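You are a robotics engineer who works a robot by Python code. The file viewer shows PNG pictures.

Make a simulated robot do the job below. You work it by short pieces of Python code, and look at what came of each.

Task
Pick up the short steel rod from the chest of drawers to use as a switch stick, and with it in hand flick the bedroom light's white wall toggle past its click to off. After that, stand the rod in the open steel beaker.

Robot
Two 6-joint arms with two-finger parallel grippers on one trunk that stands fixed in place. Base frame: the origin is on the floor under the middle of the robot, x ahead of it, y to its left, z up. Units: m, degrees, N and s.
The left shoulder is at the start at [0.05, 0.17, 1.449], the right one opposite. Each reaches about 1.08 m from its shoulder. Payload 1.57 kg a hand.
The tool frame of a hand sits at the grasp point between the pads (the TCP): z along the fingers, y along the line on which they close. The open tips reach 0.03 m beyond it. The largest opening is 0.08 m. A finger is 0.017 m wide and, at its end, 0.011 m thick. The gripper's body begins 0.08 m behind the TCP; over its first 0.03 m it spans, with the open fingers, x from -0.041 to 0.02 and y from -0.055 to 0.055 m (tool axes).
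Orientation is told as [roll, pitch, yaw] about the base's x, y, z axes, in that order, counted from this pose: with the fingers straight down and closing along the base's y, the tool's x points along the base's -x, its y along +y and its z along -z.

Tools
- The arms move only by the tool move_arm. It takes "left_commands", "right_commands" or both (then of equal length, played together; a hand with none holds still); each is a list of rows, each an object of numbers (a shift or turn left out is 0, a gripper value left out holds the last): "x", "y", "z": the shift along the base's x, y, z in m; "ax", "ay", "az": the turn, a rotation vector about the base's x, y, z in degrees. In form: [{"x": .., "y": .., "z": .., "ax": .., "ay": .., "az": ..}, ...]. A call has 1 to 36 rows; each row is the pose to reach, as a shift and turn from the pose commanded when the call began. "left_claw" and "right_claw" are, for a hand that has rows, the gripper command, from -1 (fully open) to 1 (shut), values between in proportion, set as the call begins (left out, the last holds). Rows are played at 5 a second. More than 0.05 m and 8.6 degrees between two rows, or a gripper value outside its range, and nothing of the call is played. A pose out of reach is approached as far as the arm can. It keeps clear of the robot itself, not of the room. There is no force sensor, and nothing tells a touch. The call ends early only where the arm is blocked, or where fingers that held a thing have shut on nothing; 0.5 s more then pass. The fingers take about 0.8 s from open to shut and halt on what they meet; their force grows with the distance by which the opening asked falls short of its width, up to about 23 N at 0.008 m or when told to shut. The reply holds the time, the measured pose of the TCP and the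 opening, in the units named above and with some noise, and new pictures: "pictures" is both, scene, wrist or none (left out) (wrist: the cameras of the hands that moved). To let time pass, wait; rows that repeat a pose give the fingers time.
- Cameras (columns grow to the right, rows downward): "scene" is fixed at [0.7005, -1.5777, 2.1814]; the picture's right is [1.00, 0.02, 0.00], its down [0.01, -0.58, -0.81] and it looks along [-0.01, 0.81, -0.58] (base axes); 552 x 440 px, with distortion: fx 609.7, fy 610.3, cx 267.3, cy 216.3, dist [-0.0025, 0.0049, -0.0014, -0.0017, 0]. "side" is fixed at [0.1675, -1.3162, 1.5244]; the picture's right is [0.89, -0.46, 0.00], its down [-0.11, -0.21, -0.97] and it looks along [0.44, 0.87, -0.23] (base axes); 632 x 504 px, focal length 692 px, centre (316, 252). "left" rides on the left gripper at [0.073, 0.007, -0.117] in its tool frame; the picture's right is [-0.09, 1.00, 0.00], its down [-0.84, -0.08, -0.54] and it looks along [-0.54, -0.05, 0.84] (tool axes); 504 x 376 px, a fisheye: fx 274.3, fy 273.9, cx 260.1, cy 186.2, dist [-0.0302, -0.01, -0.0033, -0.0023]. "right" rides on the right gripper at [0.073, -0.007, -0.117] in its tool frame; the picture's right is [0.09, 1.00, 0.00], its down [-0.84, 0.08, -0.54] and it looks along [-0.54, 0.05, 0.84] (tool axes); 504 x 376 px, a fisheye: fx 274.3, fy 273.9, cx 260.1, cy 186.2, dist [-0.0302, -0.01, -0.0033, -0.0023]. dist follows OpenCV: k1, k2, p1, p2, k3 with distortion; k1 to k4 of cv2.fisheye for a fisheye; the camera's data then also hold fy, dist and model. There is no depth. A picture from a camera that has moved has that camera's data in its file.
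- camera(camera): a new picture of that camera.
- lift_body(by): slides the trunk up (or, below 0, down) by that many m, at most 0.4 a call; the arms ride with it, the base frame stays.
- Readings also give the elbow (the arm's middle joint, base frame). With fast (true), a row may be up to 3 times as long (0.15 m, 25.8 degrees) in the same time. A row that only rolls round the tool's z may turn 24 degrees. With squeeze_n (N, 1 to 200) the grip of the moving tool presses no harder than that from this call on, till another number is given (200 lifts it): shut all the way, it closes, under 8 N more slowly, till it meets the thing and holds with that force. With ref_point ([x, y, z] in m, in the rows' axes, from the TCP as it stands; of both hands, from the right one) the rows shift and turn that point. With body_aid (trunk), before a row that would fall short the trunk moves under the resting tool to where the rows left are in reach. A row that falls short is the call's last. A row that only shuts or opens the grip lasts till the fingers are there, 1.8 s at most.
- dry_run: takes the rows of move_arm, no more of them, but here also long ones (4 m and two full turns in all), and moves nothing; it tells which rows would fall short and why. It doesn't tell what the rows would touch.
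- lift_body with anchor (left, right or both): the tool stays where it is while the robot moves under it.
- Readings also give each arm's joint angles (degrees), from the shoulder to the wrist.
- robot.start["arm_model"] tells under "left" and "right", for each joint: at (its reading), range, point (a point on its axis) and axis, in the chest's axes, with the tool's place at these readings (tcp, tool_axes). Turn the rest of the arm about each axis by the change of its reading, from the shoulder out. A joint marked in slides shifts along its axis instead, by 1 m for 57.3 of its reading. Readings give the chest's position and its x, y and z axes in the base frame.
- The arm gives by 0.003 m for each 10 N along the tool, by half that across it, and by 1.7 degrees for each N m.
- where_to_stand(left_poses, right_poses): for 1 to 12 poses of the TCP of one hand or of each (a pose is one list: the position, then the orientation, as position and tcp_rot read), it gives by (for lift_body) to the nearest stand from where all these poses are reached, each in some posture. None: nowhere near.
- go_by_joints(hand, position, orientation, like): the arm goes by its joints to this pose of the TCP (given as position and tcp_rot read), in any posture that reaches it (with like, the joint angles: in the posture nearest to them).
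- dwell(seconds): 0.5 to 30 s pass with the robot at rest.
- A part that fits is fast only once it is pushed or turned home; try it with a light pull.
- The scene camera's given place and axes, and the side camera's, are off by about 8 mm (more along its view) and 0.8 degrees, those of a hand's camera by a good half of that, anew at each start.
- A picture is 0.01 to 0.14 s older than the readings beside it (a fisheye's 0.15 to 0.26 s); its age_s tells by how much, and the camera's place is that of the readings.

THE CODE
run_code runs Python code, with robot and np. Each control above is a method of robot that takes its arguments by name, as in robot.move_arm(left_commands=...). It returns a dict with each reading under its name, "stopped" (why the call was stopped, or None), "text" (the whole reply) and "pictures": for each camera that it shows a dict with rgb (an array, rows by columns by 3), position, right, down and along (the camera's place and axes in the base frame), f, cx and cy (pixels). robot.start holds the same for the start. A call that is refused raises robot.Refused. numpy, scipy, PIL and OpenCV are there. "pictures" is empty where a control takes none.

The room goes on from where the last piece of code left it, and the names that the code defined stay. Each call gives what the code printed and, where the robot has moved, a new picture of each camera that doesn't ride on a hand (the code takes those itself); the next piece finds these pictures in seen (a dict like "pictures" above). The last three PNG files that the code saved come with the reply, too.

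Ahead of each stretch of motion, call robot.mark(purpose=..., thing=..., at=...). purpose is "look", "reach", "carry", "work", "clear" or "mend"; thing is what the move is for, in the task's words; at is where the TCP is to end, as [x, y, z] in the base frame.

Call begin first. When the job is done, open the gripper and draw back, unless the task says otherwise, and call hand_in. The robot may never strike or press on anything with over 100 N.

Request:
begin()

```text
The code runs in /workdir/runs/start0.
time_s: 0.0
left_position: [0.7942, 0.1704, 1.227]
left_tcp_rot: [0.1, 0.0, 0.0]
left_width: 0.0797
left_joint angles: [0.0, 0.0, 9.1, 10.5, -0.1, -89.9, 0.1]
left_elbow: [0.691, 0.1706, 1.4484]
right_position: [0.7939, -0.1697, 1.2267]
right_tcp_rot: [0.0, 0.2, 0.1]
right_width: 0.0795
right_joint angles: [0.0, 0.0, 8.5, 11.1, 0.0, -90.0, 0.0]
right_elbow: [0.6925, -0.169, 1.4509]
trunk travel left (down, up): [-0.954, 0.016]
chest position: [0.0029, -0.0006, 1.4479]
chest axes: [[1.0, 0.0, -0.0018], [0.0, 1.0, 0.0], [0.0018, 0.0, 1.0]]
at 0 s; pictures: scene, side
```

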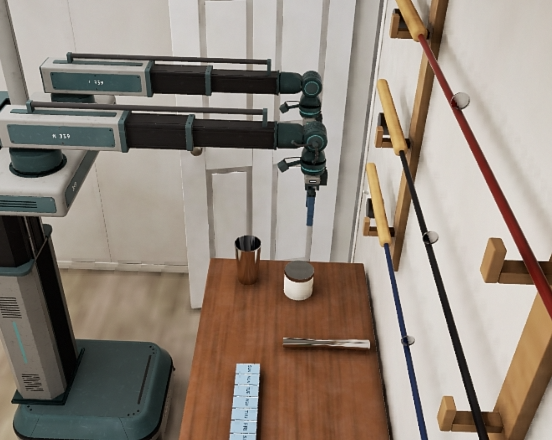

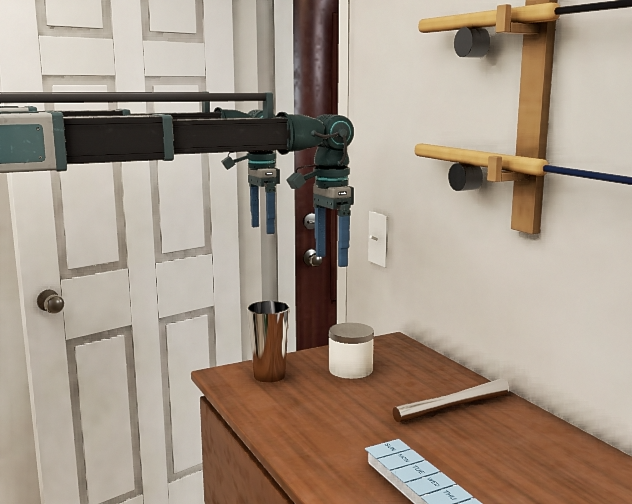

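```python
from PIL import Image
import json
print(robot.start.keys())
print(json.dumps(robot.start['arm_model'], default=str))
P={}
for c in ['scene','side','left','right']:
    r=robot.camera(camera=c)
    P[c]=r['pictures'][c]
    print(c,{k:v for k,v in P[c].items() if k!='rgb'})
def sv(p,n,s=2,box=None):
    im=Image.fromarray(p['rgb'] if isinstance(p,dict) else p)
    if box: im=im.crop(box)
    im=im.resize((int(im.width*s),int(im.height*s)),Image.LANCZOS); im.save(n)
sv(P['left'],'l.png');sv(P['right'],'r.png');sv(P['side'],'s.png')
print(r['text'])
```

```text
dict_keys(['stopped', 'text', 'time_s', 'left_position', 'left_tcp_rot', 'left_width', 'left_joint angles', 'left_elbow', 'right_position', 'right_tcp_rot', 'right_width', 'right_joint angles', 'right_elbow', 'trunk travel left (down, up)', 'chest position', 'chest axes', 'pictures', 'arm_model'])
{"left": {"at": [-0.01, 0.0, 9.09, 10.47, -0.05, -89.91, 0.06], "range": [[-107.0, 107.0], [0.0, 0.0], [0.0, 14.0], [0.0, 14.0], [-164.0, 164.0], [-115.0, 115.0], [-172.0, 172.0]], "point": [[0.0476, 0.17, -0.1092], [0.0474, 0.17, 0.0008], [0.4861, 0.1699, 0.0016], [0.6887, 0.1699, 0.0019], [0.6887, 0.1699, 0.0019], [0.7887, 0.1698, 0.0021], [0.7889, 0.1699, -0.0629]], "axis": [[-0.0018, 0.0, 1.0], [0.0, 0.0, 0.0], [1.0, -0.0002, 0.0018], [1.0, -0.0002, 0.0018], [-1.0, 0.0002, -0.0018], [-0.0002, -1.0, -0.001], [-0.0034, -0.001, 1.0]], "slides": [false, false, true, true, false, false, false], "tcp": [0.7895, 0.17, -0.2179], "tool_axes": [[-1.0, -0.0009, -0.0034], [-0.0009, 1.0, 0.0009], [0.0034, 0.001, -1.0]]}, "right": {"at": [0.0, 0.01, 8.49, 11.08, 0.0, -89.96, 0.0], "range": [[-107.0, 107.0], [0.0, 0.0], [0.0, 14.0], [0.0, 14.0], [-164.0, 164.0], [-115.0, 115.0], [-172.0, 172.0]], "point": [[0.0476, -0.17, -0.1092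], [0.0474, -0.17, 0.0008], [0.4755, -0.17, 0.0016], [0.6889, -0.17, 0.0019], [0.6889, -0.17, 0.0019], [0.7889, -0.17, 0.0021], [0.7891, -0.17, -0.0629]], "axis": [[0.0018, 0.0, -1.0], [0.0, 0.0, 0.0], [1.0, 0.0, 0.0018], [1.0, 0.0, 0.0018], [1.0, 0.0, 0.0018], [0.0, -1.0, 0.0001], [0.0025, -0.0001, -1.0]], "slides": [false, false, true, true, false, false, false], "tcp": [0.7894, -0.17, -0.2179], "tool_axes": [[-1.0, 0.0, -0.0025], [0.0, 1.0, -0.0001], [0.0025, -0.0001, -1.0]]}}
scene {'position': array([ 0.7005, -1.5777,  2.1814]), 'right': array([0.9998, 0.0174, 0.    ]), 'down': array([ 0.0101, -0.5797, -0.8147]), 'along': array([-0.0142,  0.8146, -0.5798]), 'f': 609.7, 'cx': 267.3, 'cy': 216.3, 'fy': 610.3, 'dist': array([-0.0025,  0.0049, -0.0014, -0.0017,  0.    ]), 'model': 'radial', 'age_s': 0.072}
side {'position': array([ 0.1675, -1.3162,  1.5244]), 'right': array([ 0.8901, -0.4558,  0.    ]), 'down': array([-0.1052, -0.2055, -0.973 ]), 'along': array([ 0.4435,  0.8661, -0.2309]), 'f': 692.4, 'cx': 316.0, 'cy': 252.0, 'age_s': 0.06}
left {'position': array([0.7217, 0.1772, 1.3431]), 'right': array([0.0909, 0.9958, 0.002 ]), 'down': array([ 0.837 , -0.0776,  0.5417]), 'along': array([ 0.5396, -0.0475, -0.8406]), 'f': 274.3, 'cx': 260.1, 'cy': 186.2, 'fy': 273.9, 'dist': array([-0.0302, -0.01  , -0.0033, -0.0023]), 'model': 'fisheye', 'age_s': 0.209}
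right {'position': array([ 0.7195, -0.1767,  1.3447]), 'right': array([-9.200e-02,  9.958e-01, -3.000e-04]), 'down': array([0.838 , 0.0775, 0.5401]), 'along': array([ 0.5378,  0.0495, -0.8415]), 'f': 274.3, 'cx': 260.1, 'cy': 186.2, 'fy': 273.9, 'dist': array([-0.0302, -0.01  , -0.0033, -0.0023]), 'model': 'fisheye', 'age_s': 0.218}
taken
at 0 s; pictures: l.png, r.png, s.png
```

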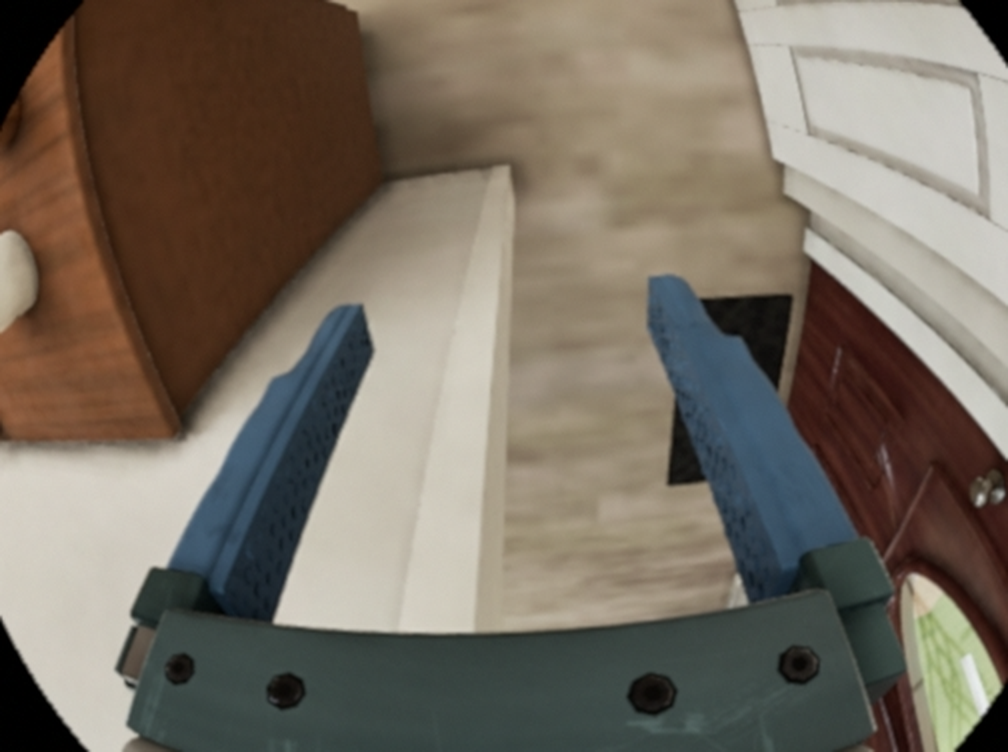

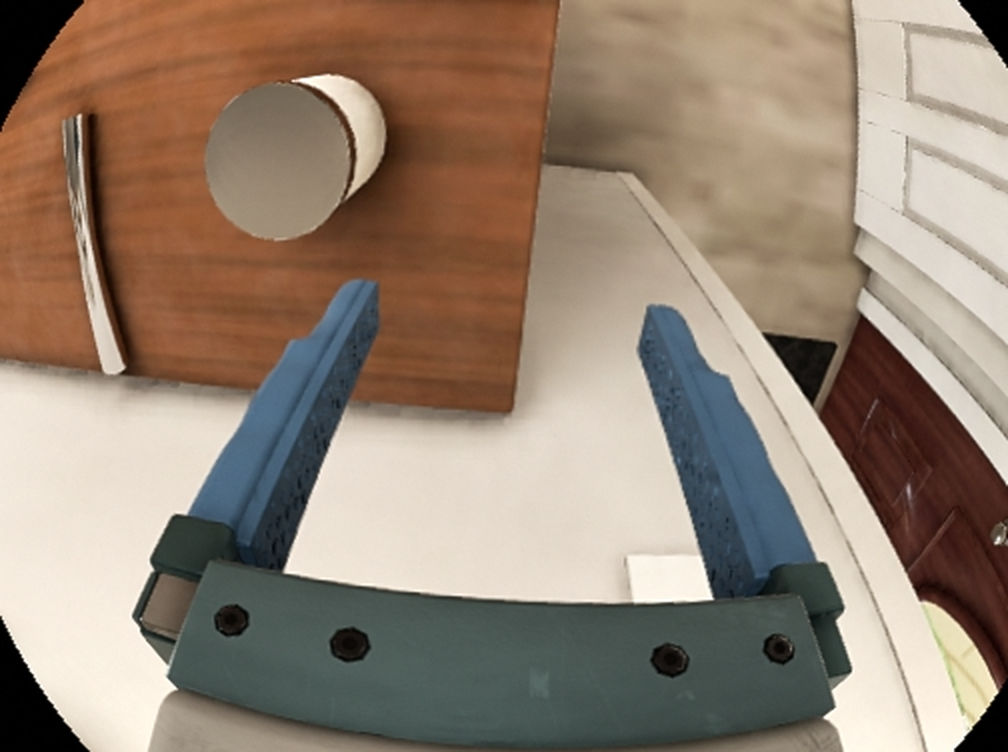

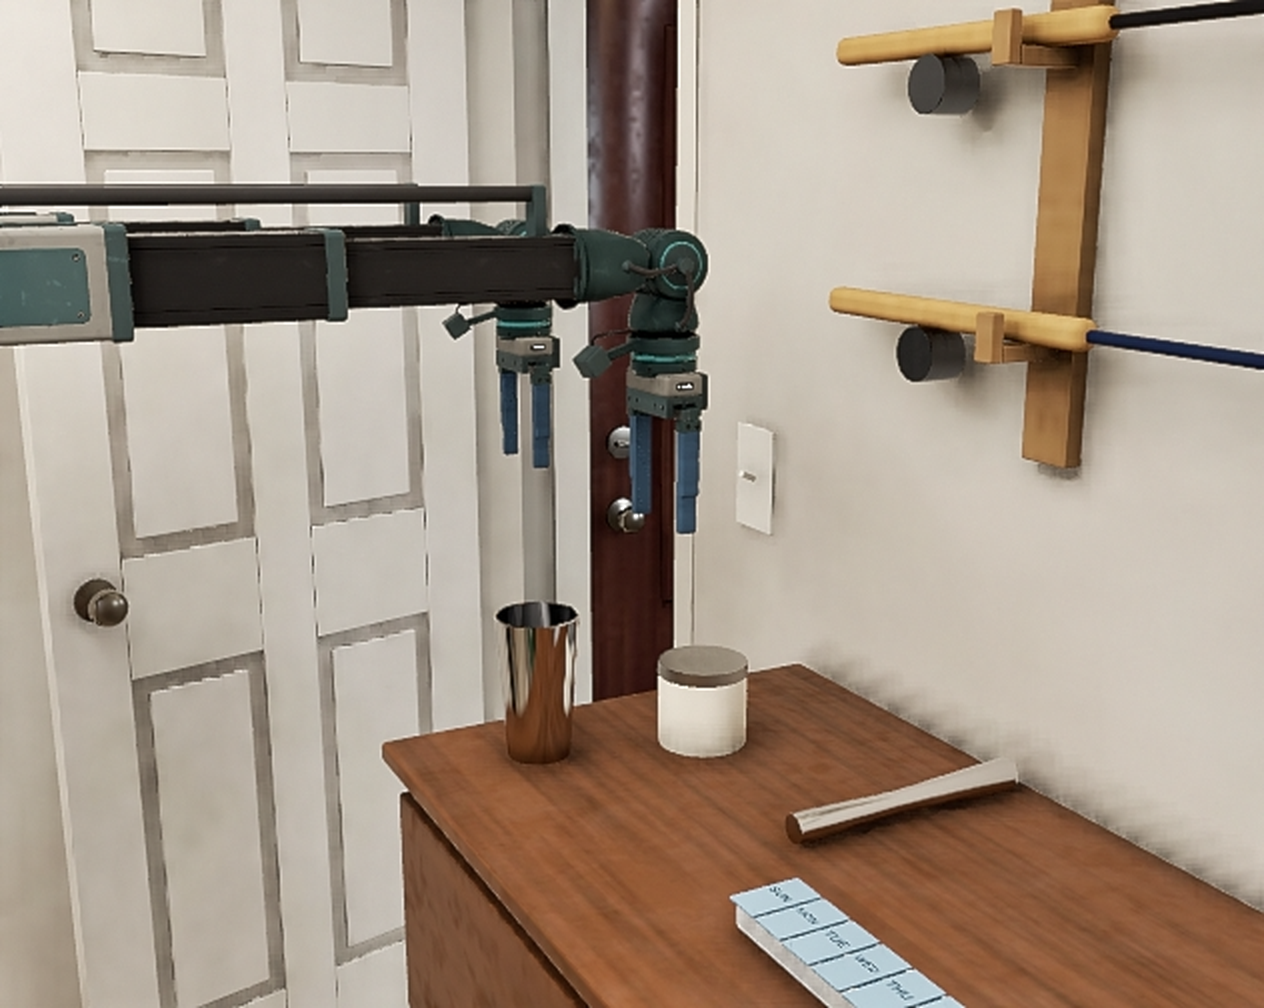

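```python
import cv2
def avg(c,n=8):
    ims=[]
    for i in range(n):
        p=robot.camera(camera=c)['pictures'][c]; ims.append(p['rgb'].astype(float))
    p=dict(p); p['rgb']=np.clip(np.mean(ims,0),0,255).astype(np.uint8); return p
def zoom(p,box,s,n,grid=10):
    a=p['rgb'] if isinstance(p,dict) else p
    x0,y0,x1,y1=box
    im=cv2.resize(a[y0:y1,x0:x1],None,fx=s,fy=s,interpolation=cv2.INTER_CUBIC)
    im=np.ascontiguousarray(im)
    for x in range((x0//grid+1)*grid,x1,grid):
        X=int((x-x0+.5)*s); cv2.line(im,(X,0),(X,8),(255,0,0),1); cv2.putText(im,str(x),(X-12,20),0,.4,(255,0,0),1)
        for y in range((y0//grid+1)*grid,y1,grid):
            cv2.circle(im,(X,int((y-y0+.5)*s)),1,(0,255,0),-1)
    for y in range((y0//grid+1)*grid,y1,grid):
        Y=int((y-y0+.5)*s); cv2.line(im,(0,Y),(8,Y),(255,0,0),1); cv2.putText(im,str(y),(10,Y+4),0,.4,(255,0,0),1)
    Image.fromarray(im).save(n)
for c in ['scene','side','left','right']: P[c]=avg(c,4)
zoom(P['side'],(350,200,410,275),14,'a.png')
zoom(P['side'],(230,290,530,440),4,'b.png',20)
zoom(P['scene'],(200,210,400,380),6,'c.png',20)
print(robot.camera(camera='side'))
```

```text
{'stopped': None, 'text': 'taken', 'taken': '', 'pictures': {'side': {'position': array([ 0.1675, -1.3162,  1.5244]), 'right': array([ 0.8901, -0.4558,  0.    ]), 'down': array([-0.1052, -0.2055, -0.973 ]), 'along': array([ 0.4435,  0.8661, -0.2309]), 'f': 692.4, 'cx': 316.0, 'cy': 252.0, 'age_s': 0.06, 'rgb': array([[[232, 225, 218],
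        [235, 228, 220],
        [236, 228, 220],
        ...,
        [ 27,  25,  24],
        [ 28,  25,  24],
        [ 27,  24,  23]],

       [[235, 228, 220],
        [235, 228, 220],
        [236, 228, 221],
        ...,
        [ 27,  24,  23],
        [ 27,  23,  23],
        [ 26,  23,  23]],

       [[234, 228, 219],
        [233, 227, 219],
        [234, 227, 219],
        ...,
        [ 25,  21,  21],
        [ 24,  20,  20],
        [ 25,  21,  20]],

       ...,

       [[182, 170, 153],
        [182, 171, 154],
        [183, 171, 155],
        ...,
        [152, 100,  67],
        [152, 100,  68],
        [150,  98,  67]],

       [[181, 170, 153],
        [182, 170, 153],
        [183, 171, 153],
        ...,
        [146,  95,  63],
        [150,  99,  67],
        [152, 101,  69]],

       [[182, 171, 154],
        [183, 171, 154],
        [182, 169, 152],
        ...,
        [142,  92,  60],
        [145,  95,  62],
        [147,  97,  65]]], shape=(504, 632, 3), dtype=uint8)}}}
at 0 s; pictures: a.png, b.png, c.png
```

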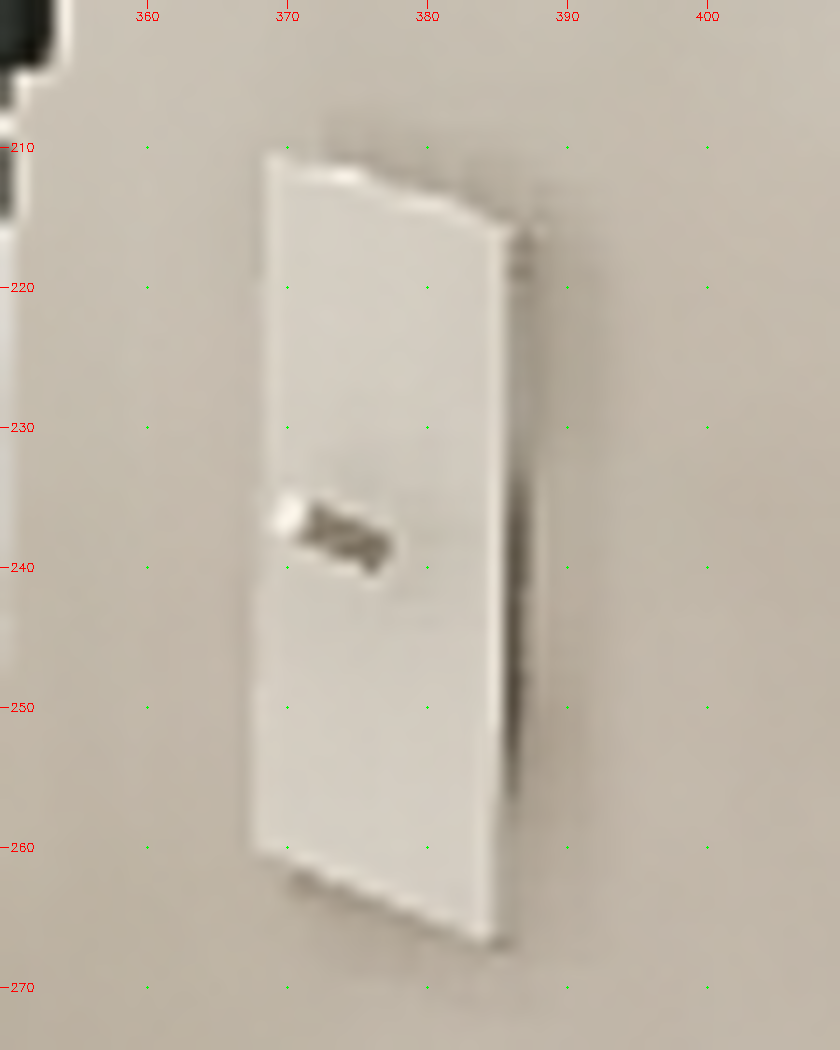

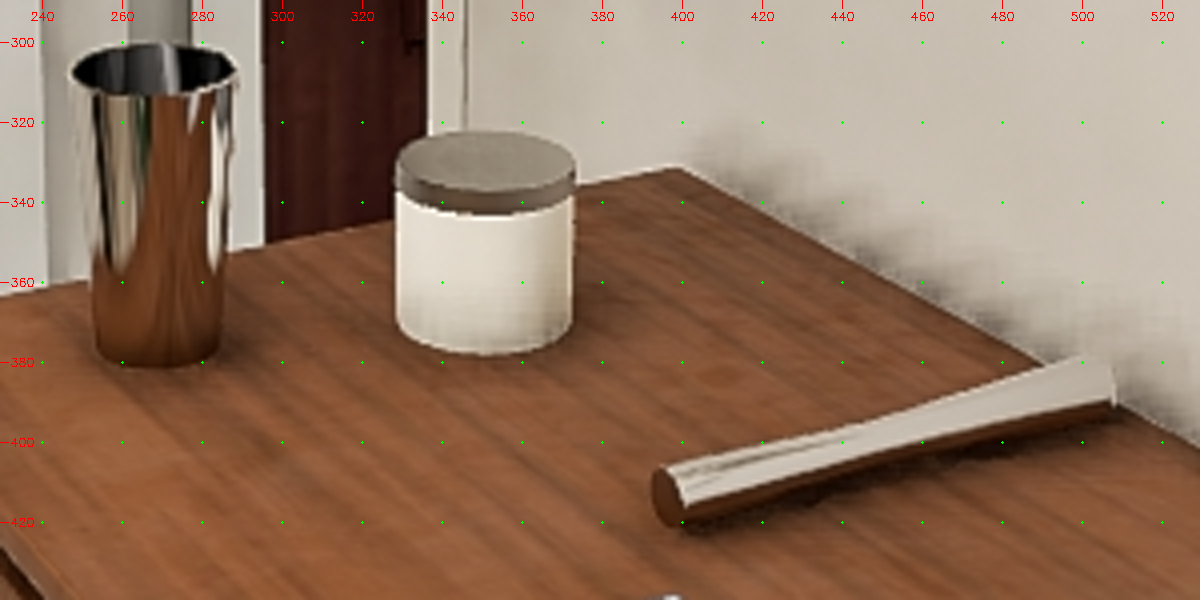

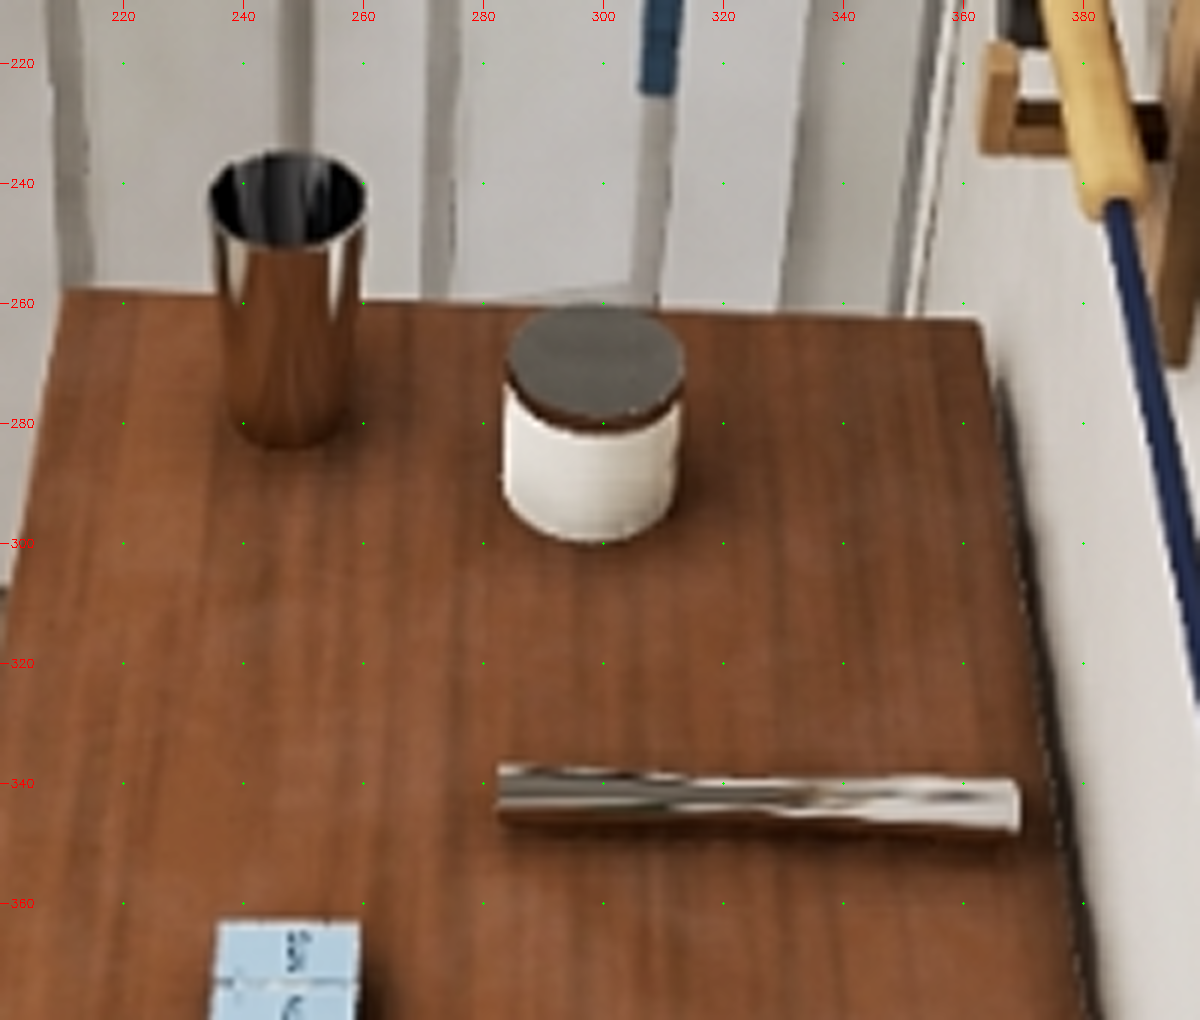

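```python
from scipy.spatial.transform import Rotation as Rot
from scipy.optimize import least_squares
def Kd(p):
    return np.array([[p['f'],0,p['cx']],[0,p.get('fy',p['f']),p['cy']],[0,0,1.]]), np.array(p.get('dist',np.zeros(5)),float)
def Rc(p): return np.array([p['right'],p['down'],p['along']]).T
def ray(p,uv):
    K,d=Kd(p); u=np.array([[uv]],float)
    if p.get('model')=='fisheye': n=cv2.fisheye.undistortPoints(u,K,d)[0,0]
    else: n=cv2.undistortPoints(u,K,d)[0,0]
    v=Rc(p)@np.array([n[0],n[1],1.]); return np.array(p['position'],float),v/np.linalg.norm(v)
def proj(p,X):
    K,d=Kd(p); X=np.atleast_2d(np.array(X,float)); c=(X-p['position'])@Rc(p)
    if p.get('model')=='fisheye':
        r=np.hypot(c[:,0],c[:,1])+1e-12; th=np.arctan2(r,c[:,2]); td=th*(1+d[0]*th**2+d[1]*th**4+d[2]*th**6+d[3]*th**8)
        o=np.c_[K[0,0]*td*c[:,0]/r+K[0,2],K[1,1]*td*c[:,1]/r+K[1,2]]
    else: o=cv2.projectPoints(c,np.zeros(3),np.zeros(3),K,d)[0][:,0]
    return o if len(o)>1 else o[0]
def tri(*obs):
    A=np.zeros((3,3));b=np.zeros(3);rs=[]
    for p,uv in obs:
        o,v=ray(p,uv);M=np.eye(3)-np.outer(v,v);A+=M;b+=M@o;rs.append((o,M))
    X=np.linalg.solve(A,b); return X.round(4),[round(float(np.linalg.norm(M@(X-o))),4) for o,M in rs]
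def onp(p,uv,ax,val):
    o,v=ray(p,uv); return (o+v*(val-o[ax])/v[ax]).round(4)
S,D,L,R=P['scene'],P['side'],P['left'],P['right']
print('corner wall',tri((S,(362.5,262.7)),(D,(399.5,331)),(R,(256,206)),(L,(90,218))))
print('corner wall',tri((S,(362.5,262.7)),(D,(399.5,331))),tri((R,(256,206)),(L,(90,218))))
print('corner front',tri((S,(210,257.5)),(D,(191.5,372))))
print('rod near',tri((S,(282.7,342)),(D,(396.5,413.5)),(R,(39,57))))
print('rod far',tri((S,(369,344.5)),(D,(505,386)),(R,(57,186))))
print('jar top',tri((S,(298.7,269.7)),(D,(351,329.5)),(R,(139,80))))
print('beaker top',tri((S,(247.5,242.7)),(D,(268,306.7))))
print('beaker base',tri((S,(247.5,277)),(D,(269,375))))
zoom(R,(0,20,200,220),5,'a.png',20)
zoom(R,(150,120,450,320),4,'b.png',20)
zoom(D,(220,100,400,280),6,'c.png',20)
for h,c in (('right',robot.start['right_position']),('left',robot.start['left_position'])):
  for s in (-1,1):
    X=np.array(c)+[0,s*.0455,-.03]; print(h,s,proj(D,X),proj(S,X),proj(P[h],X))
```

```text
corner wall (array([ 0.965 , -0.159 ,  1.0154]), [0.0096, 0.0071, 0.0013, 0.0067])
corner wall (array([ 0.9563, -0.1719,  1.0219]), [0.0066, 0.0066]) (array([ 0.9713, -0.1599,  1.0126]), [0.0028, 0.0028])
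corner front (array([ 0.5036, -0.1596,  1.018 ]), [0.0001, 0.0001])
rod near (array([ 0.7245, -0.5013,  1.0311]), [0.0059, 0.005, 0.0032])
rod far (array([ 0.9425, -0.5048,  1.0341]), [0.0089, 0.0053, 0.0063])
jar top (array([ 0.7658, -0.2916,  1.0942]), [0.006, 0.0054, 0.0027])
beaker top (array([ 0.6211, -0.2509,  1.1501]), [0.0029, 0.0029])
beaker base (array([ 0.6197, -0.2505,  1.0233]), [0.0013, 0.0013])
right -1 [345.51874964 266.14376121] [309.78961239 221.14098186] [186.41355119 152.66737148]
right 1 [323.11704381 255.99633503] [308.54727452 202.58064594] [332.6466547  164.66665477]
left -1 [273.1905698  233.18870886] [305.71584143 158.86925067] [185.97130128 162.9158976 ]
left 1 [258.10853992 226.36592922] [304.7857723  145.10148143] [334.37440594 150.69630773]
at 0 s; pictures: a.png, b.png, c.png
```

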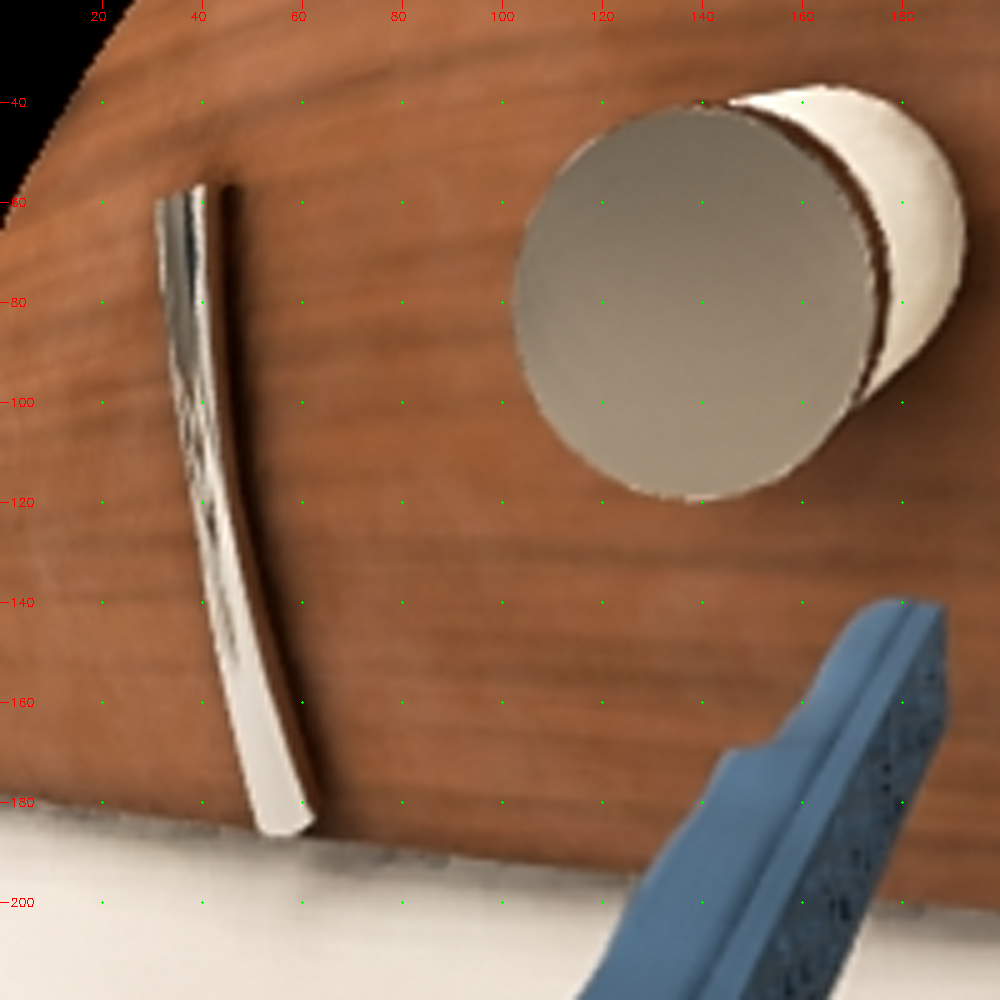

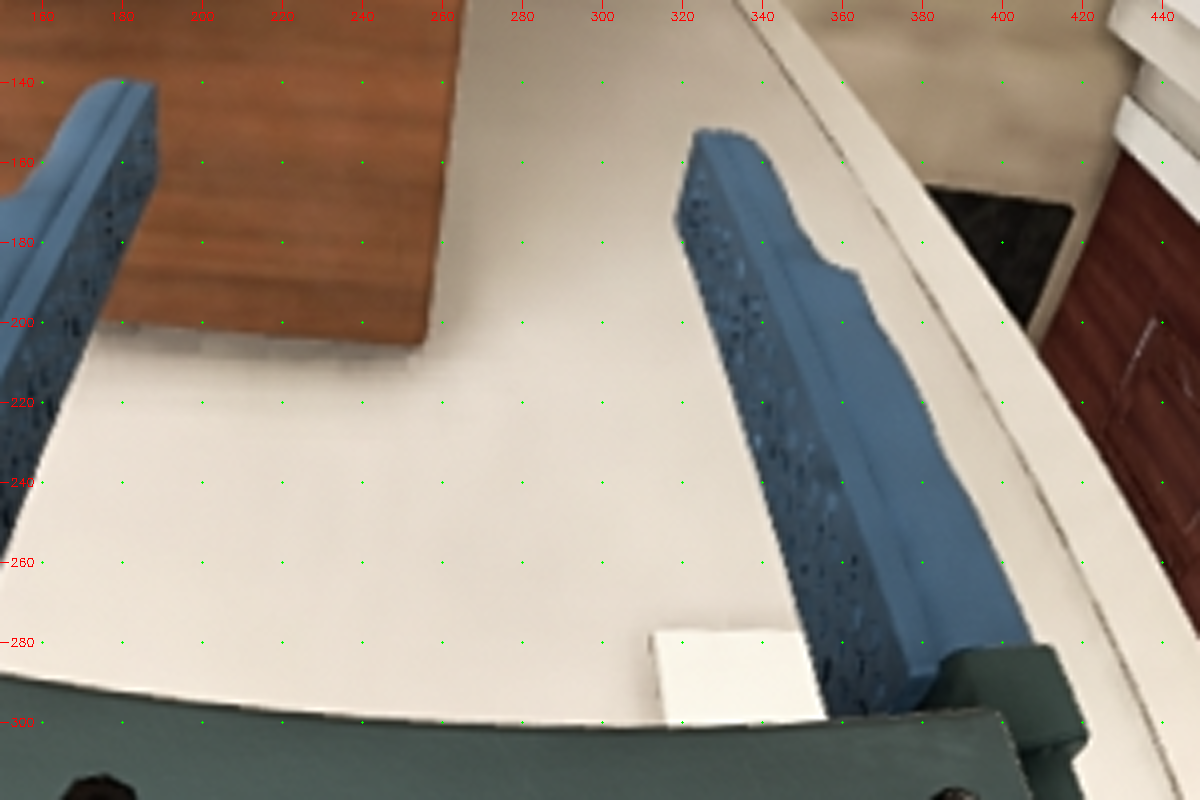

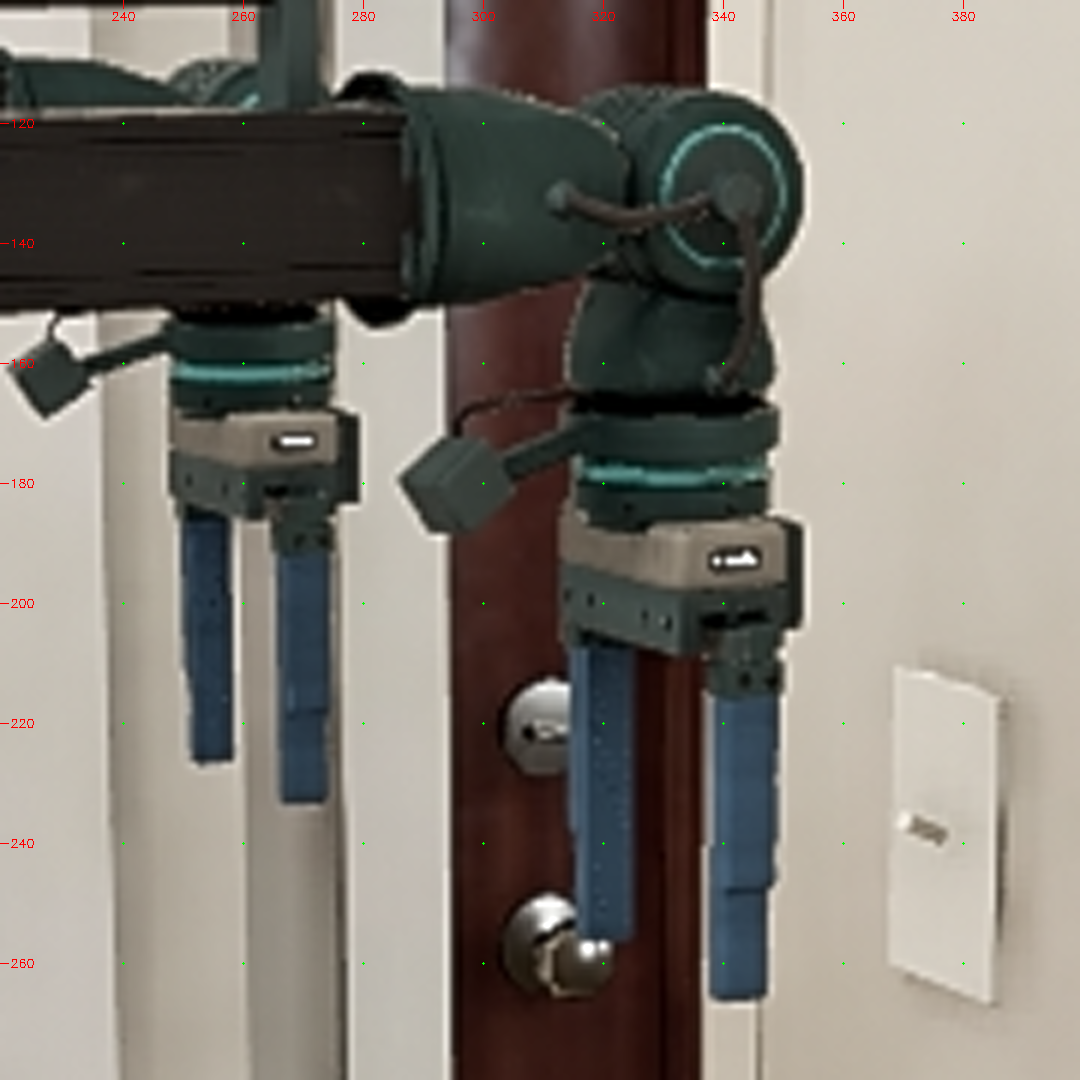

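```python
for rows in ([dict(z=-0.02)],[dict(z=-0.05),dict(z=-0.1),dict(z=-0.18)],[dict(y=-0.33,z=-0.08,ay=-30)],[dict(y=-0.33,z=0.03,ay=-30)]):
    try:
        r=robot.dry_run(right_commands=rows); print(rows,r['text'])
    except Exception as e: print(e)
try: print(robot.dry_run(right_commands=[dict(z=-0.05),dict(z=-0.1),dict(z=-0.18)],body_aid='trunk')['text'])
except Exception as e: print(e)
print([m for m in dir(robot) if not m.startswith('_')])
zoom(S,(270,60,460,290),5,'a.png',20)
zoom(D,(400,0,632,250),4,'b.png',20)
zoom(L,(0,60,360,260),3,'c.png',20)
```

```text
[{'z': -0.02}] right hand would fall short: row 1 (row 1: the arm can't take that pose from this posture; short by 0.02 m and 0.0 degrees; no clear posture reaches the last pose from here; with body_aid the robot looks for a place from which the rows are in reach)
[{'z': -0.05}, {'z': -0.1}, {'z': -0.18}] right hand would fall short: row 1, 2, 3 (row 1: the arm can't take that pose from this posture; short by 0.049 m and 0.0 degrees; no clear posture reaches the last pose from here; with body_aid the robot looks for a place from which the rows are in reach)
[{'y': -0.33, 'z': -0.08, 'ay': -30}] right hand would fall short: row 1 (row 1: the arm can't take that pose from this posture; short by 0.334 m and 30.0 degrees; no clear posture reaches the last pose from here; with body_aid the robot looks for a place from which the rows are in reach)
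[{'y': -0.33, 'z': 0.03, 'ay': -30}] right hand would fall short: row 1 (row 1: the arm can't take that pose from this posture; short by 0.308 m and 28.0 degrees; another posture of the arm reaches the last pose; with body_aid the robot looks for a place from which the rows are in reach)
right hand would fall short: row 1, 2, 3 (row 1: the arm can't take that pose from this posture; short by 0.049 m and 0.0 degrees; no clear posture reaches the last pose from here; with body_aid the robot looks for a place from which the rows are in reach)
['Refused', 'start']
at 0 s; pictures: scene, side, a.png, b.png, c.png
```

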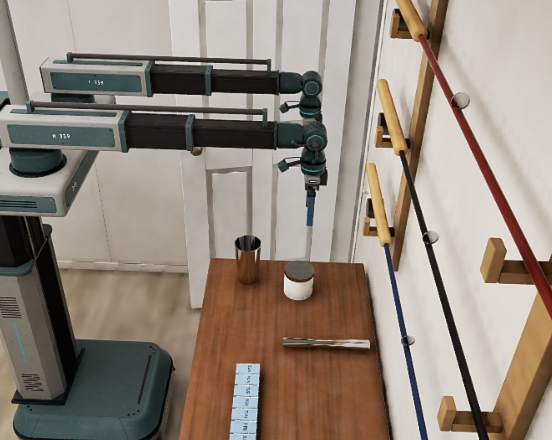

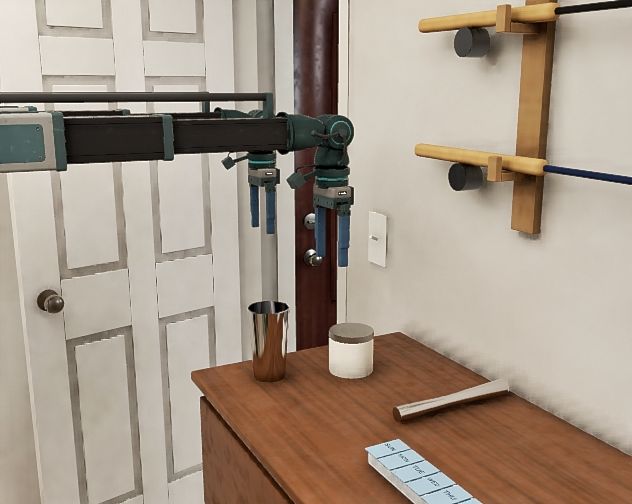

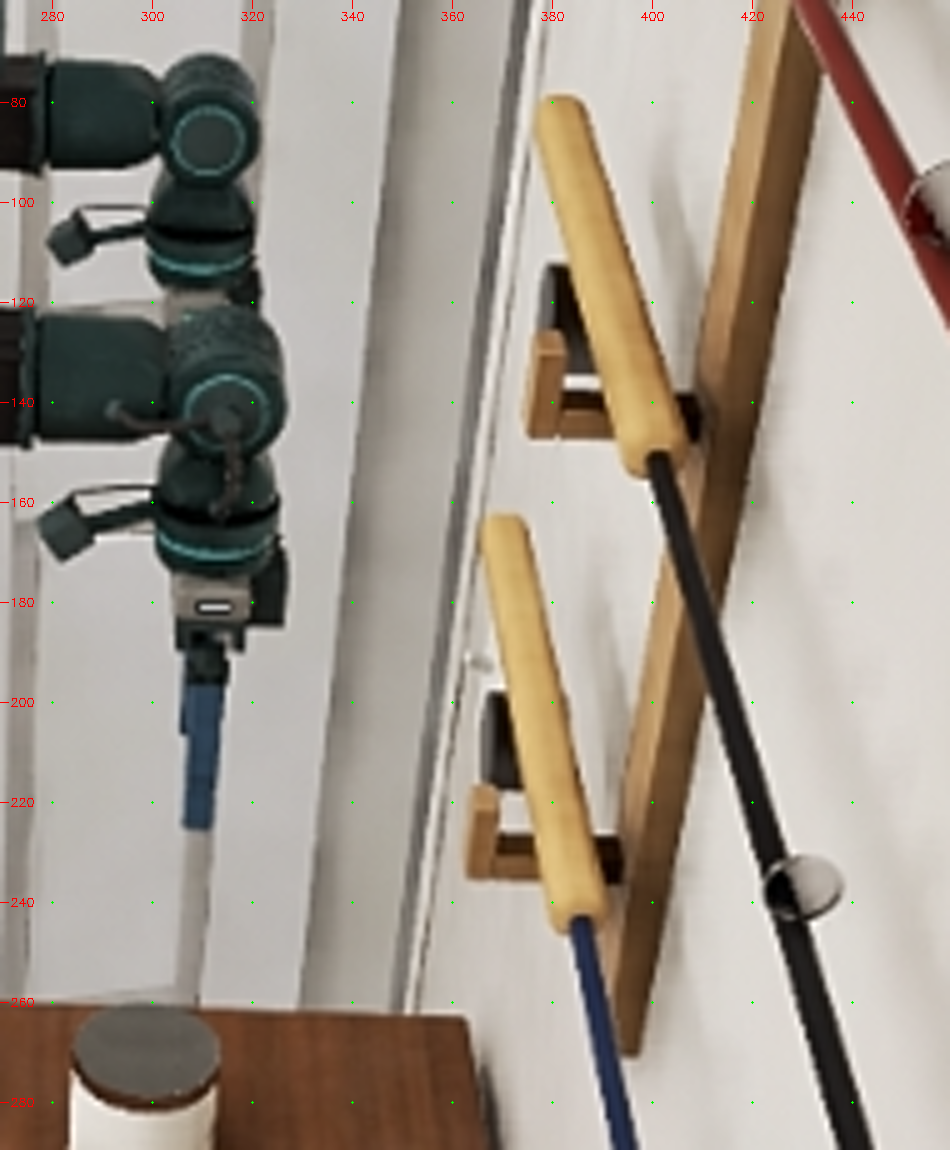

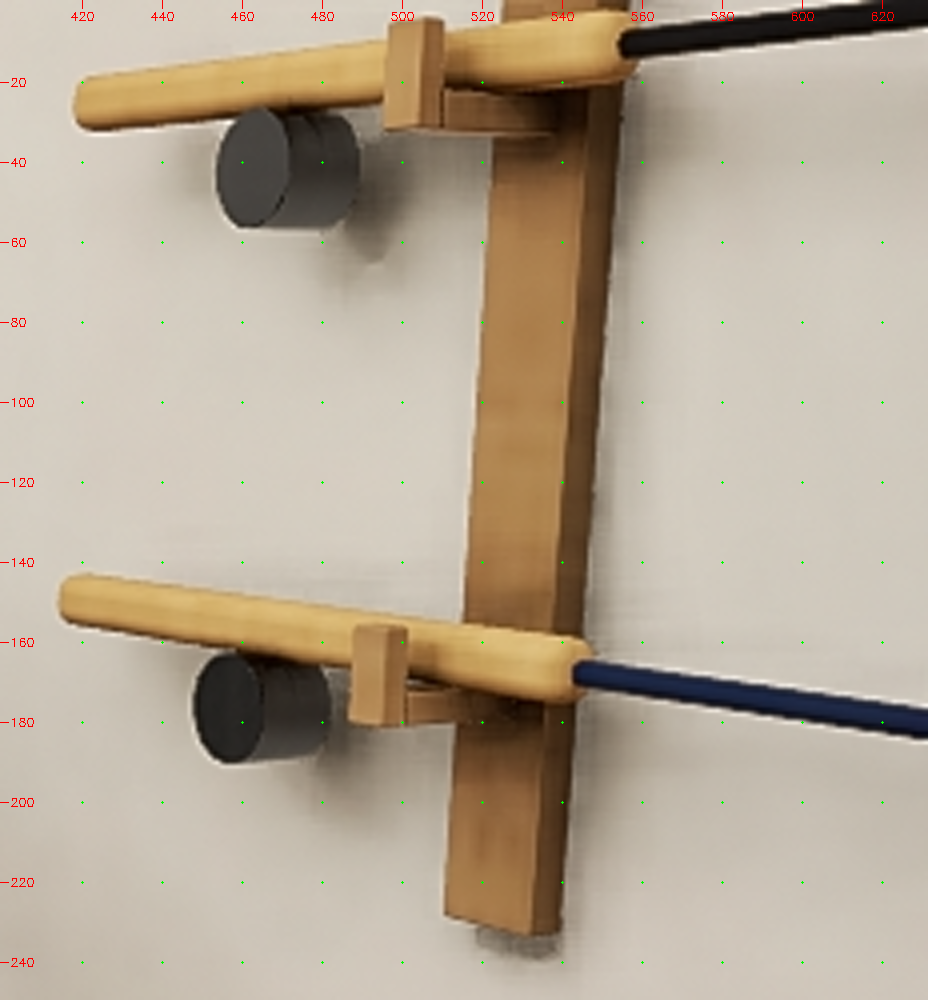

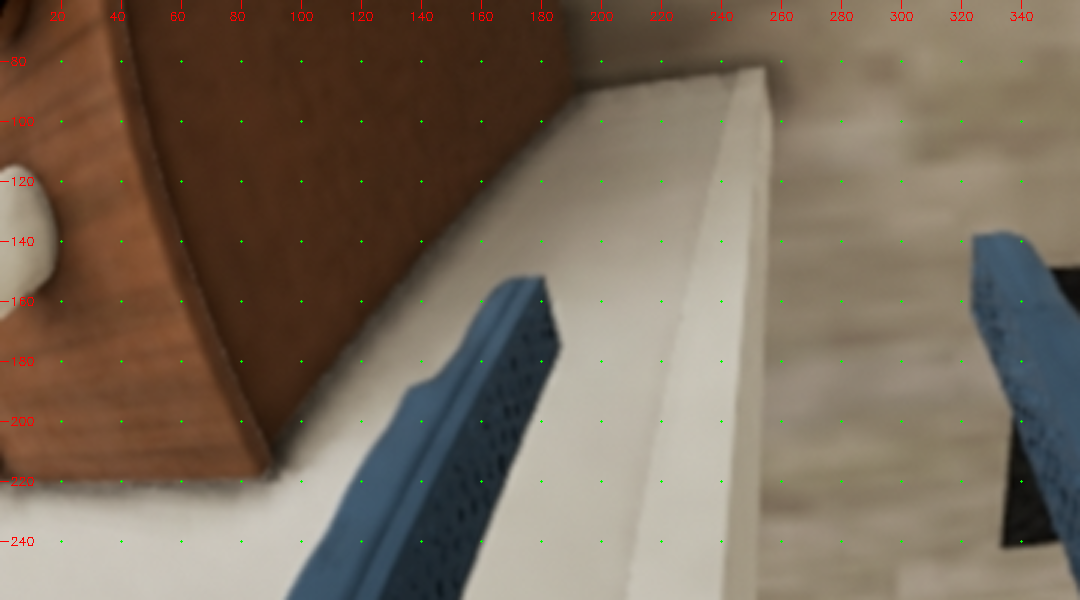

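```python
R0=np.diag([-1.,1,-1])
def toolR(rpy): return Rot.from_euler('xyz',rpy,degrees=True).as_matrix()@R0
def rpy_of(Rm): return Rot.from_matrix(Rm@R0).as_euler('xyz',degrees=True)
def corr(p,e):
    q=dict(p); M=Rc(p); U,_,Vt=np.linalg.svd(M); M=U@Vt
    q['position']=np.array(p['position'])+M@e[:3]; M=M@Rot.from_rotvec(e[3:]).as_matrix()
    q['right'],q['down'],q['along']=M.T; return q
st=robot.start
def avgp(c,n=10):
    ps=[robot.camera(camera=c)['pictures'][c] for i in range(n)]
    p=dict(ps[-1]); p['rgb']=np.mean([q['rgb'].astype(float) for q in ps],0).round().astype(np.uint8)
    for k in ('position','right','down','along'): p[k]=np.mean([q[k] for q in ps],0)
    p['sd']=np.std([q['position'] for q in ps],0)
    return p
R=avgp('right');L=avgp('left'); print(R['position'],R['sd'],L['position'],L['sd'])
TR=np.array(st['right_position']);TL=np.array(st['left_position'])
RR=toolR(st['right_tcp_rot']);RL=toolR(st['left_tcp_rot'])
print('cam in tool',RR.T@(R['position']-TR),RR.T@Rc(R), RL.T@(L['position']-TL))
views={'S':(S,'scene'),'D':(D,'side'),'R':(R,'right'),'L':(L,'left')}
known=[('D',TR+RR@[0,-.0453,.03],(342.5,264.9)),('D',TR+RR@[0,.0453,.03],(320.2,255.3)),('D',TL+RL@[0,-.0453,.03],(270.2,232.3)),('D',TL+RL@[0,.0453,.03],(254.9,225.8)),
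('S',TR+RR@[0,-.0453,.03],(308.9,224.1)),
('R',TR+RR@[.0085,-.0398,.03],(188,140.3)),('R',TR+RR@[-.0085,-.0398,.03],(189,164)),('R',TR+RR@[.0085,.0398,.03],(323.3,152.2)),('R',TR+RR@[-.0085,.0398,.03],(318.3,175.3)),
('L',TL+RL@[.0085,-.0398,.03],(180.5,151.7)),('L',TL+RL@[-.0085,-.0398,.03],(186.5,175)),('L',TL+RL@[.0085,.0398,.03],(324,138.5)),('L',TL+RL@[-.0085,.0398,.03],(324,162))]
for v,X,uv in known: print(v,(proj(views[v][0],X)-uv).round(1))
pts={'cw':[('S',(362.5,262.7)),('D',(399.5,331)),('R',(255.8,205.8)),('L',(91,219.5))],
'cf':[('S',(210,257.5)),('D',(191.5,372))],
'rn':[('S',(282.7,342)),('D',(396.5,413.5)),('R',(39,57.5))],
'rf':[('S',(369,344.8)),('D',(504.5,385.5)),('R',(57,183.5))],
'jar':[('S',(298.7,269.7)),('D',(351,329.5)),('R',(138.7,80))],
'bt':[('S',(247.5,242.7)),('D',(268,306.7))],
'floor':[('L',(254.5,82)),('R',(317,86))],
'f1':[('S',(385.5,243.5)),('D',(544,167.5))],
'f2':[('S',(401,151)),('D',(555.5,10.5))],
'f1e':[('S',(370.3,165)),('D',(418,149))],
'f2e':[('S',(381,82)),('D',(422,25.5))],
'hook1':[('S',(362.8,235)),('D',(495,181))],
'hook2':[('S',(374.8,147)),('D',(503.5,31.3))],
'post':[('S',(392,270.5)),('D',(532,233))],
'plate':[('D',(384.5,267)),('R',(312.5,277))],
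'tog':[('D',(370,236.3)),('S',(363.5,190.8))],
'wr':[('S',(315,141.5)),('D',(340,132.3))],
}
cams=['scene','side','right','left']
def BA(extra=None,show=True):
    names=list(pts)
    x0=np.r_[np.zeros(24),np.concatenate([tri(*[(views[v][0],uv) for v,uv in pts[n]])[0] for n in names])]
    def unpack(x): return {c:x[6*i:6*i+6] for i,c in enumerate(cams)},{n:x[24+3*i:27+3*i] for i,n in enumerate(names)}
    def f(x):
        E,X=unpack(x); V={k:corr(p,E[c]) for k,(p,c) in views.items()}; r=[]
        for c in cams:
            k=1 if c in('scene','side') else .55
            r+=list(E[c]/(k*np.array([.005,.005,.009,.009,.009,.009])))
        for v,Xk,uv in known: r+=list((proj(V[v],Xk)-uv)/(0.7 if v[0] in 'SD' else 1.2))
        for n in names:
            for v,uv in pts[n]: r+=list((proj(V[v],X[n])-uv)/(.7 if v[0] in 'SD' else 1.))
        r+=[(X['cw'][2]-X['cf'][2])/.001,X['floor'][2]/.005,(X['rn'][2]-X['rf'][2])/.001,(X['wr'][0]-.7925)/.002,(X['wr'][2]-1.448)/.002,(X['f1'][0]-X['f2'][0])/.002,(X['hook1'][0]-X['hook2'][0])/.001,(X['hook1'][1]-X['hook2'][1])/.001]
        r+=list((proj(V['S'],X['wr']+[0,.34,0])-(311.4,87.7))/.7)
        if extra: r+=list(extra(X,V))
        return np.array(r)
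    s=least_squares(f,x0,loss='soft_l1',x_scale=.01); E,X=unpack(s.x)
    sd=np.sqrt(np.diag(np.linalg.inv(s.jac.T@s.jac))); _,SD=unpack(sd)
    V={k:corr(p,E[c]) for k,(p,c) in views.items()}
    if show:
        for c in cams: print(c,E[c][:3].round(4),np.degrees(E[c][3:]).round(2))
        for n in names: print(n,X[n].round(4),SD[n].round(4),[(v,(proj(V[v],X[n])-uv).round(1).tolist()) for v,uv in pts[n]])
        print([(v,(proj(V[v],Xk)-uv).round(1).tolist()) for v,Xk,uv in known])
    return E,X,V
E,X,V=BA()
```

```text
[ 0.7195 -0.1767  1.3447] [0.00000000e+00 2.77555756e-17 2.22044605e-16] [0.7217 0.1772 1.3431] [1.11022302e-16 0.00000000e+00 0.00000000e+00]
cam in tool [ 0.07482355 -0.00687014 -0.11773953] [[ 9.02602648e-02 -8.36243580e-01 -5.40819681e-01]
 [ 9.95959054e-01  7.60372968e-02  4.85612870e-02]
 [ 6.15070868e-04 -5.43022343e-01  8.39617302e-01]] [ 0.0725      0.00700262 -0.11608795]
D [3.  1.2]
D [2.9 0.7]
D [2.9 0.9]
D [3.2 0.5]
S [ 0.9 -3. ]
R [7.1 0.2]
R [6.7 1.3]
R [ 3.5 -0.8]
R [ 3.1 -0.1]
L [11.5 -2.1]
L [11.  -1.2]
L [ 1.6 -0.1]
L [1.1 1.7]
scene [ 0.0011  0.0004 -0.0021] [ 0.19  0.04 -1.29]
side [-0.0023 -0.0017 -0.0075] [-0.15  0.33  0.43]
right [ 0.0029 -0.001   0.0035] [-0.3   0.14 -0.2 ]
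left [ 0.004  -0.0007  0.0109] [ 0.35 -0.17  0.28]
cw [ 0.9692 -0.1544  1.0136] [0.0023 0.0027 0.0023] [('S', [0.4, 0.6]), ('D', [-0.2, 0.2]), ('R', [1.2, 1.0]), ('L', [-3.6, -0.5])]
cf [ 0.5078 -0.1523  1.0135] [0.0019 0.0049 0.0023] [('S', [0.1, 0.3]), ('D', [-0.1, -0.2])]
rn [ 0.7307 -0.4968  1.0289] [0.0018 0.0027 0.0021] [('S', [0.2, -0.4]), ('D', [-0.0, -0.1]), ('R', [-1.1, -0.3])]
rf [ 0.9493 -0.4992  1.0296] [0.0021 0.0025 0.002 ] [('S', [0.0, 0.3]), ('D', [-0.0, 0.2]), ('R', [0.7, -0.1])]
jar [ 0.7705 -0.2866  1.0931] [0.0012 0.0014 0.0017] [('S', [0.1, -0.4]), ('D', [-0.2, 0.4]), ('R', [-0.2, 0.2])]
bt [ 0.6258 -0.244   1.1477] [0.002  0.0047 0.0024] [('S', [-0.2, -0.2]), ('D', [0.1, 0.1])]
floor [9.697e-01 1.335e-01 2.000e-04] [0.0074 0.006  0.005 ] [('L', [0.1, -0.5]), ('R', [-0.2, 0.4])]
f1 [ 0.9324 -0.5698  1.4087] [0.0023 0.0034 0.002 ] [('S', [0.1, 0.2]), ('D', [-0.1, -0.1])]
f2 [ 0.9324 -0.5706  1.6284] [0.0024 0.0037 0.0024] [('S', [0.1, 0.1]), ('D', [-0.1, -0.1])]
f1e [ 0.9344 -0.252   1.4115] [0.0026 0.0041 0.0019] [('S', [-0.0, -0.1]), ('D', [0.0, 0.0])]
f2e [ 0.9333 -0.2545  1.6319] [0.0029 0.0043 0.0022] [('S', [0.1, 0.1]), ('D', [-0.1, -0.1])]
hook1 [ 0.8932 -0.5108  1.3846] [0.0021 0.0033 0.0019] [('S', [-0.1, 0.3]), ('D', [0.1, -0.2])]
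hook2 [ 0.8933 -0.511   1.6033] [0.0022 0.0033 0.0022] [('S', [0.1, -0.1]), ('D', [-0.1, 0.1])]
post [ 0.9674 -0.5208  1.2969] [0.0026 0.0035 0.0021] [('S', [-0.2, -0.4]), ('D', [0.2, 0.2])]
plate [ 0.9731 -0.0864  1.1402] [0.0027 0.0021 0.0021] [('D', [0.0, -0.0]), ('R', [0.0, -0.0])]
tog [ 0.9607 -0.045   1.2025] [0.003  0.0054 0.0025] [('D', [0.1, 0.1]), ('S', [-0.1, -0.1])]
wr [ 0.7949 -0.2021  1.4454] [0.0021 0.0041 0.0018] [('S', [-0.2, 0.2]), ('D', [0.1, -0.4])]
[('D', [0.1, -0.0]), ('D', [0.1, -0.3]), ('D', [0.0, 0.2]), ('D', [0.2, -0.0]), ('S', [-0.1, -0.1]), ('R', [0.5, -0.6]), ('R', [0.3, 0.9]), ('R', [-0.2, -1.2]), ('R', [-0.7, 0.1]), ('L', [0.6, -1.2]), ('L', [1.1, 1.3]), ('L', [-0.3, -1.1]), ('L', [-0.6, 2.7])]
at 0 s; pictures: none, as the robot has not moved
```

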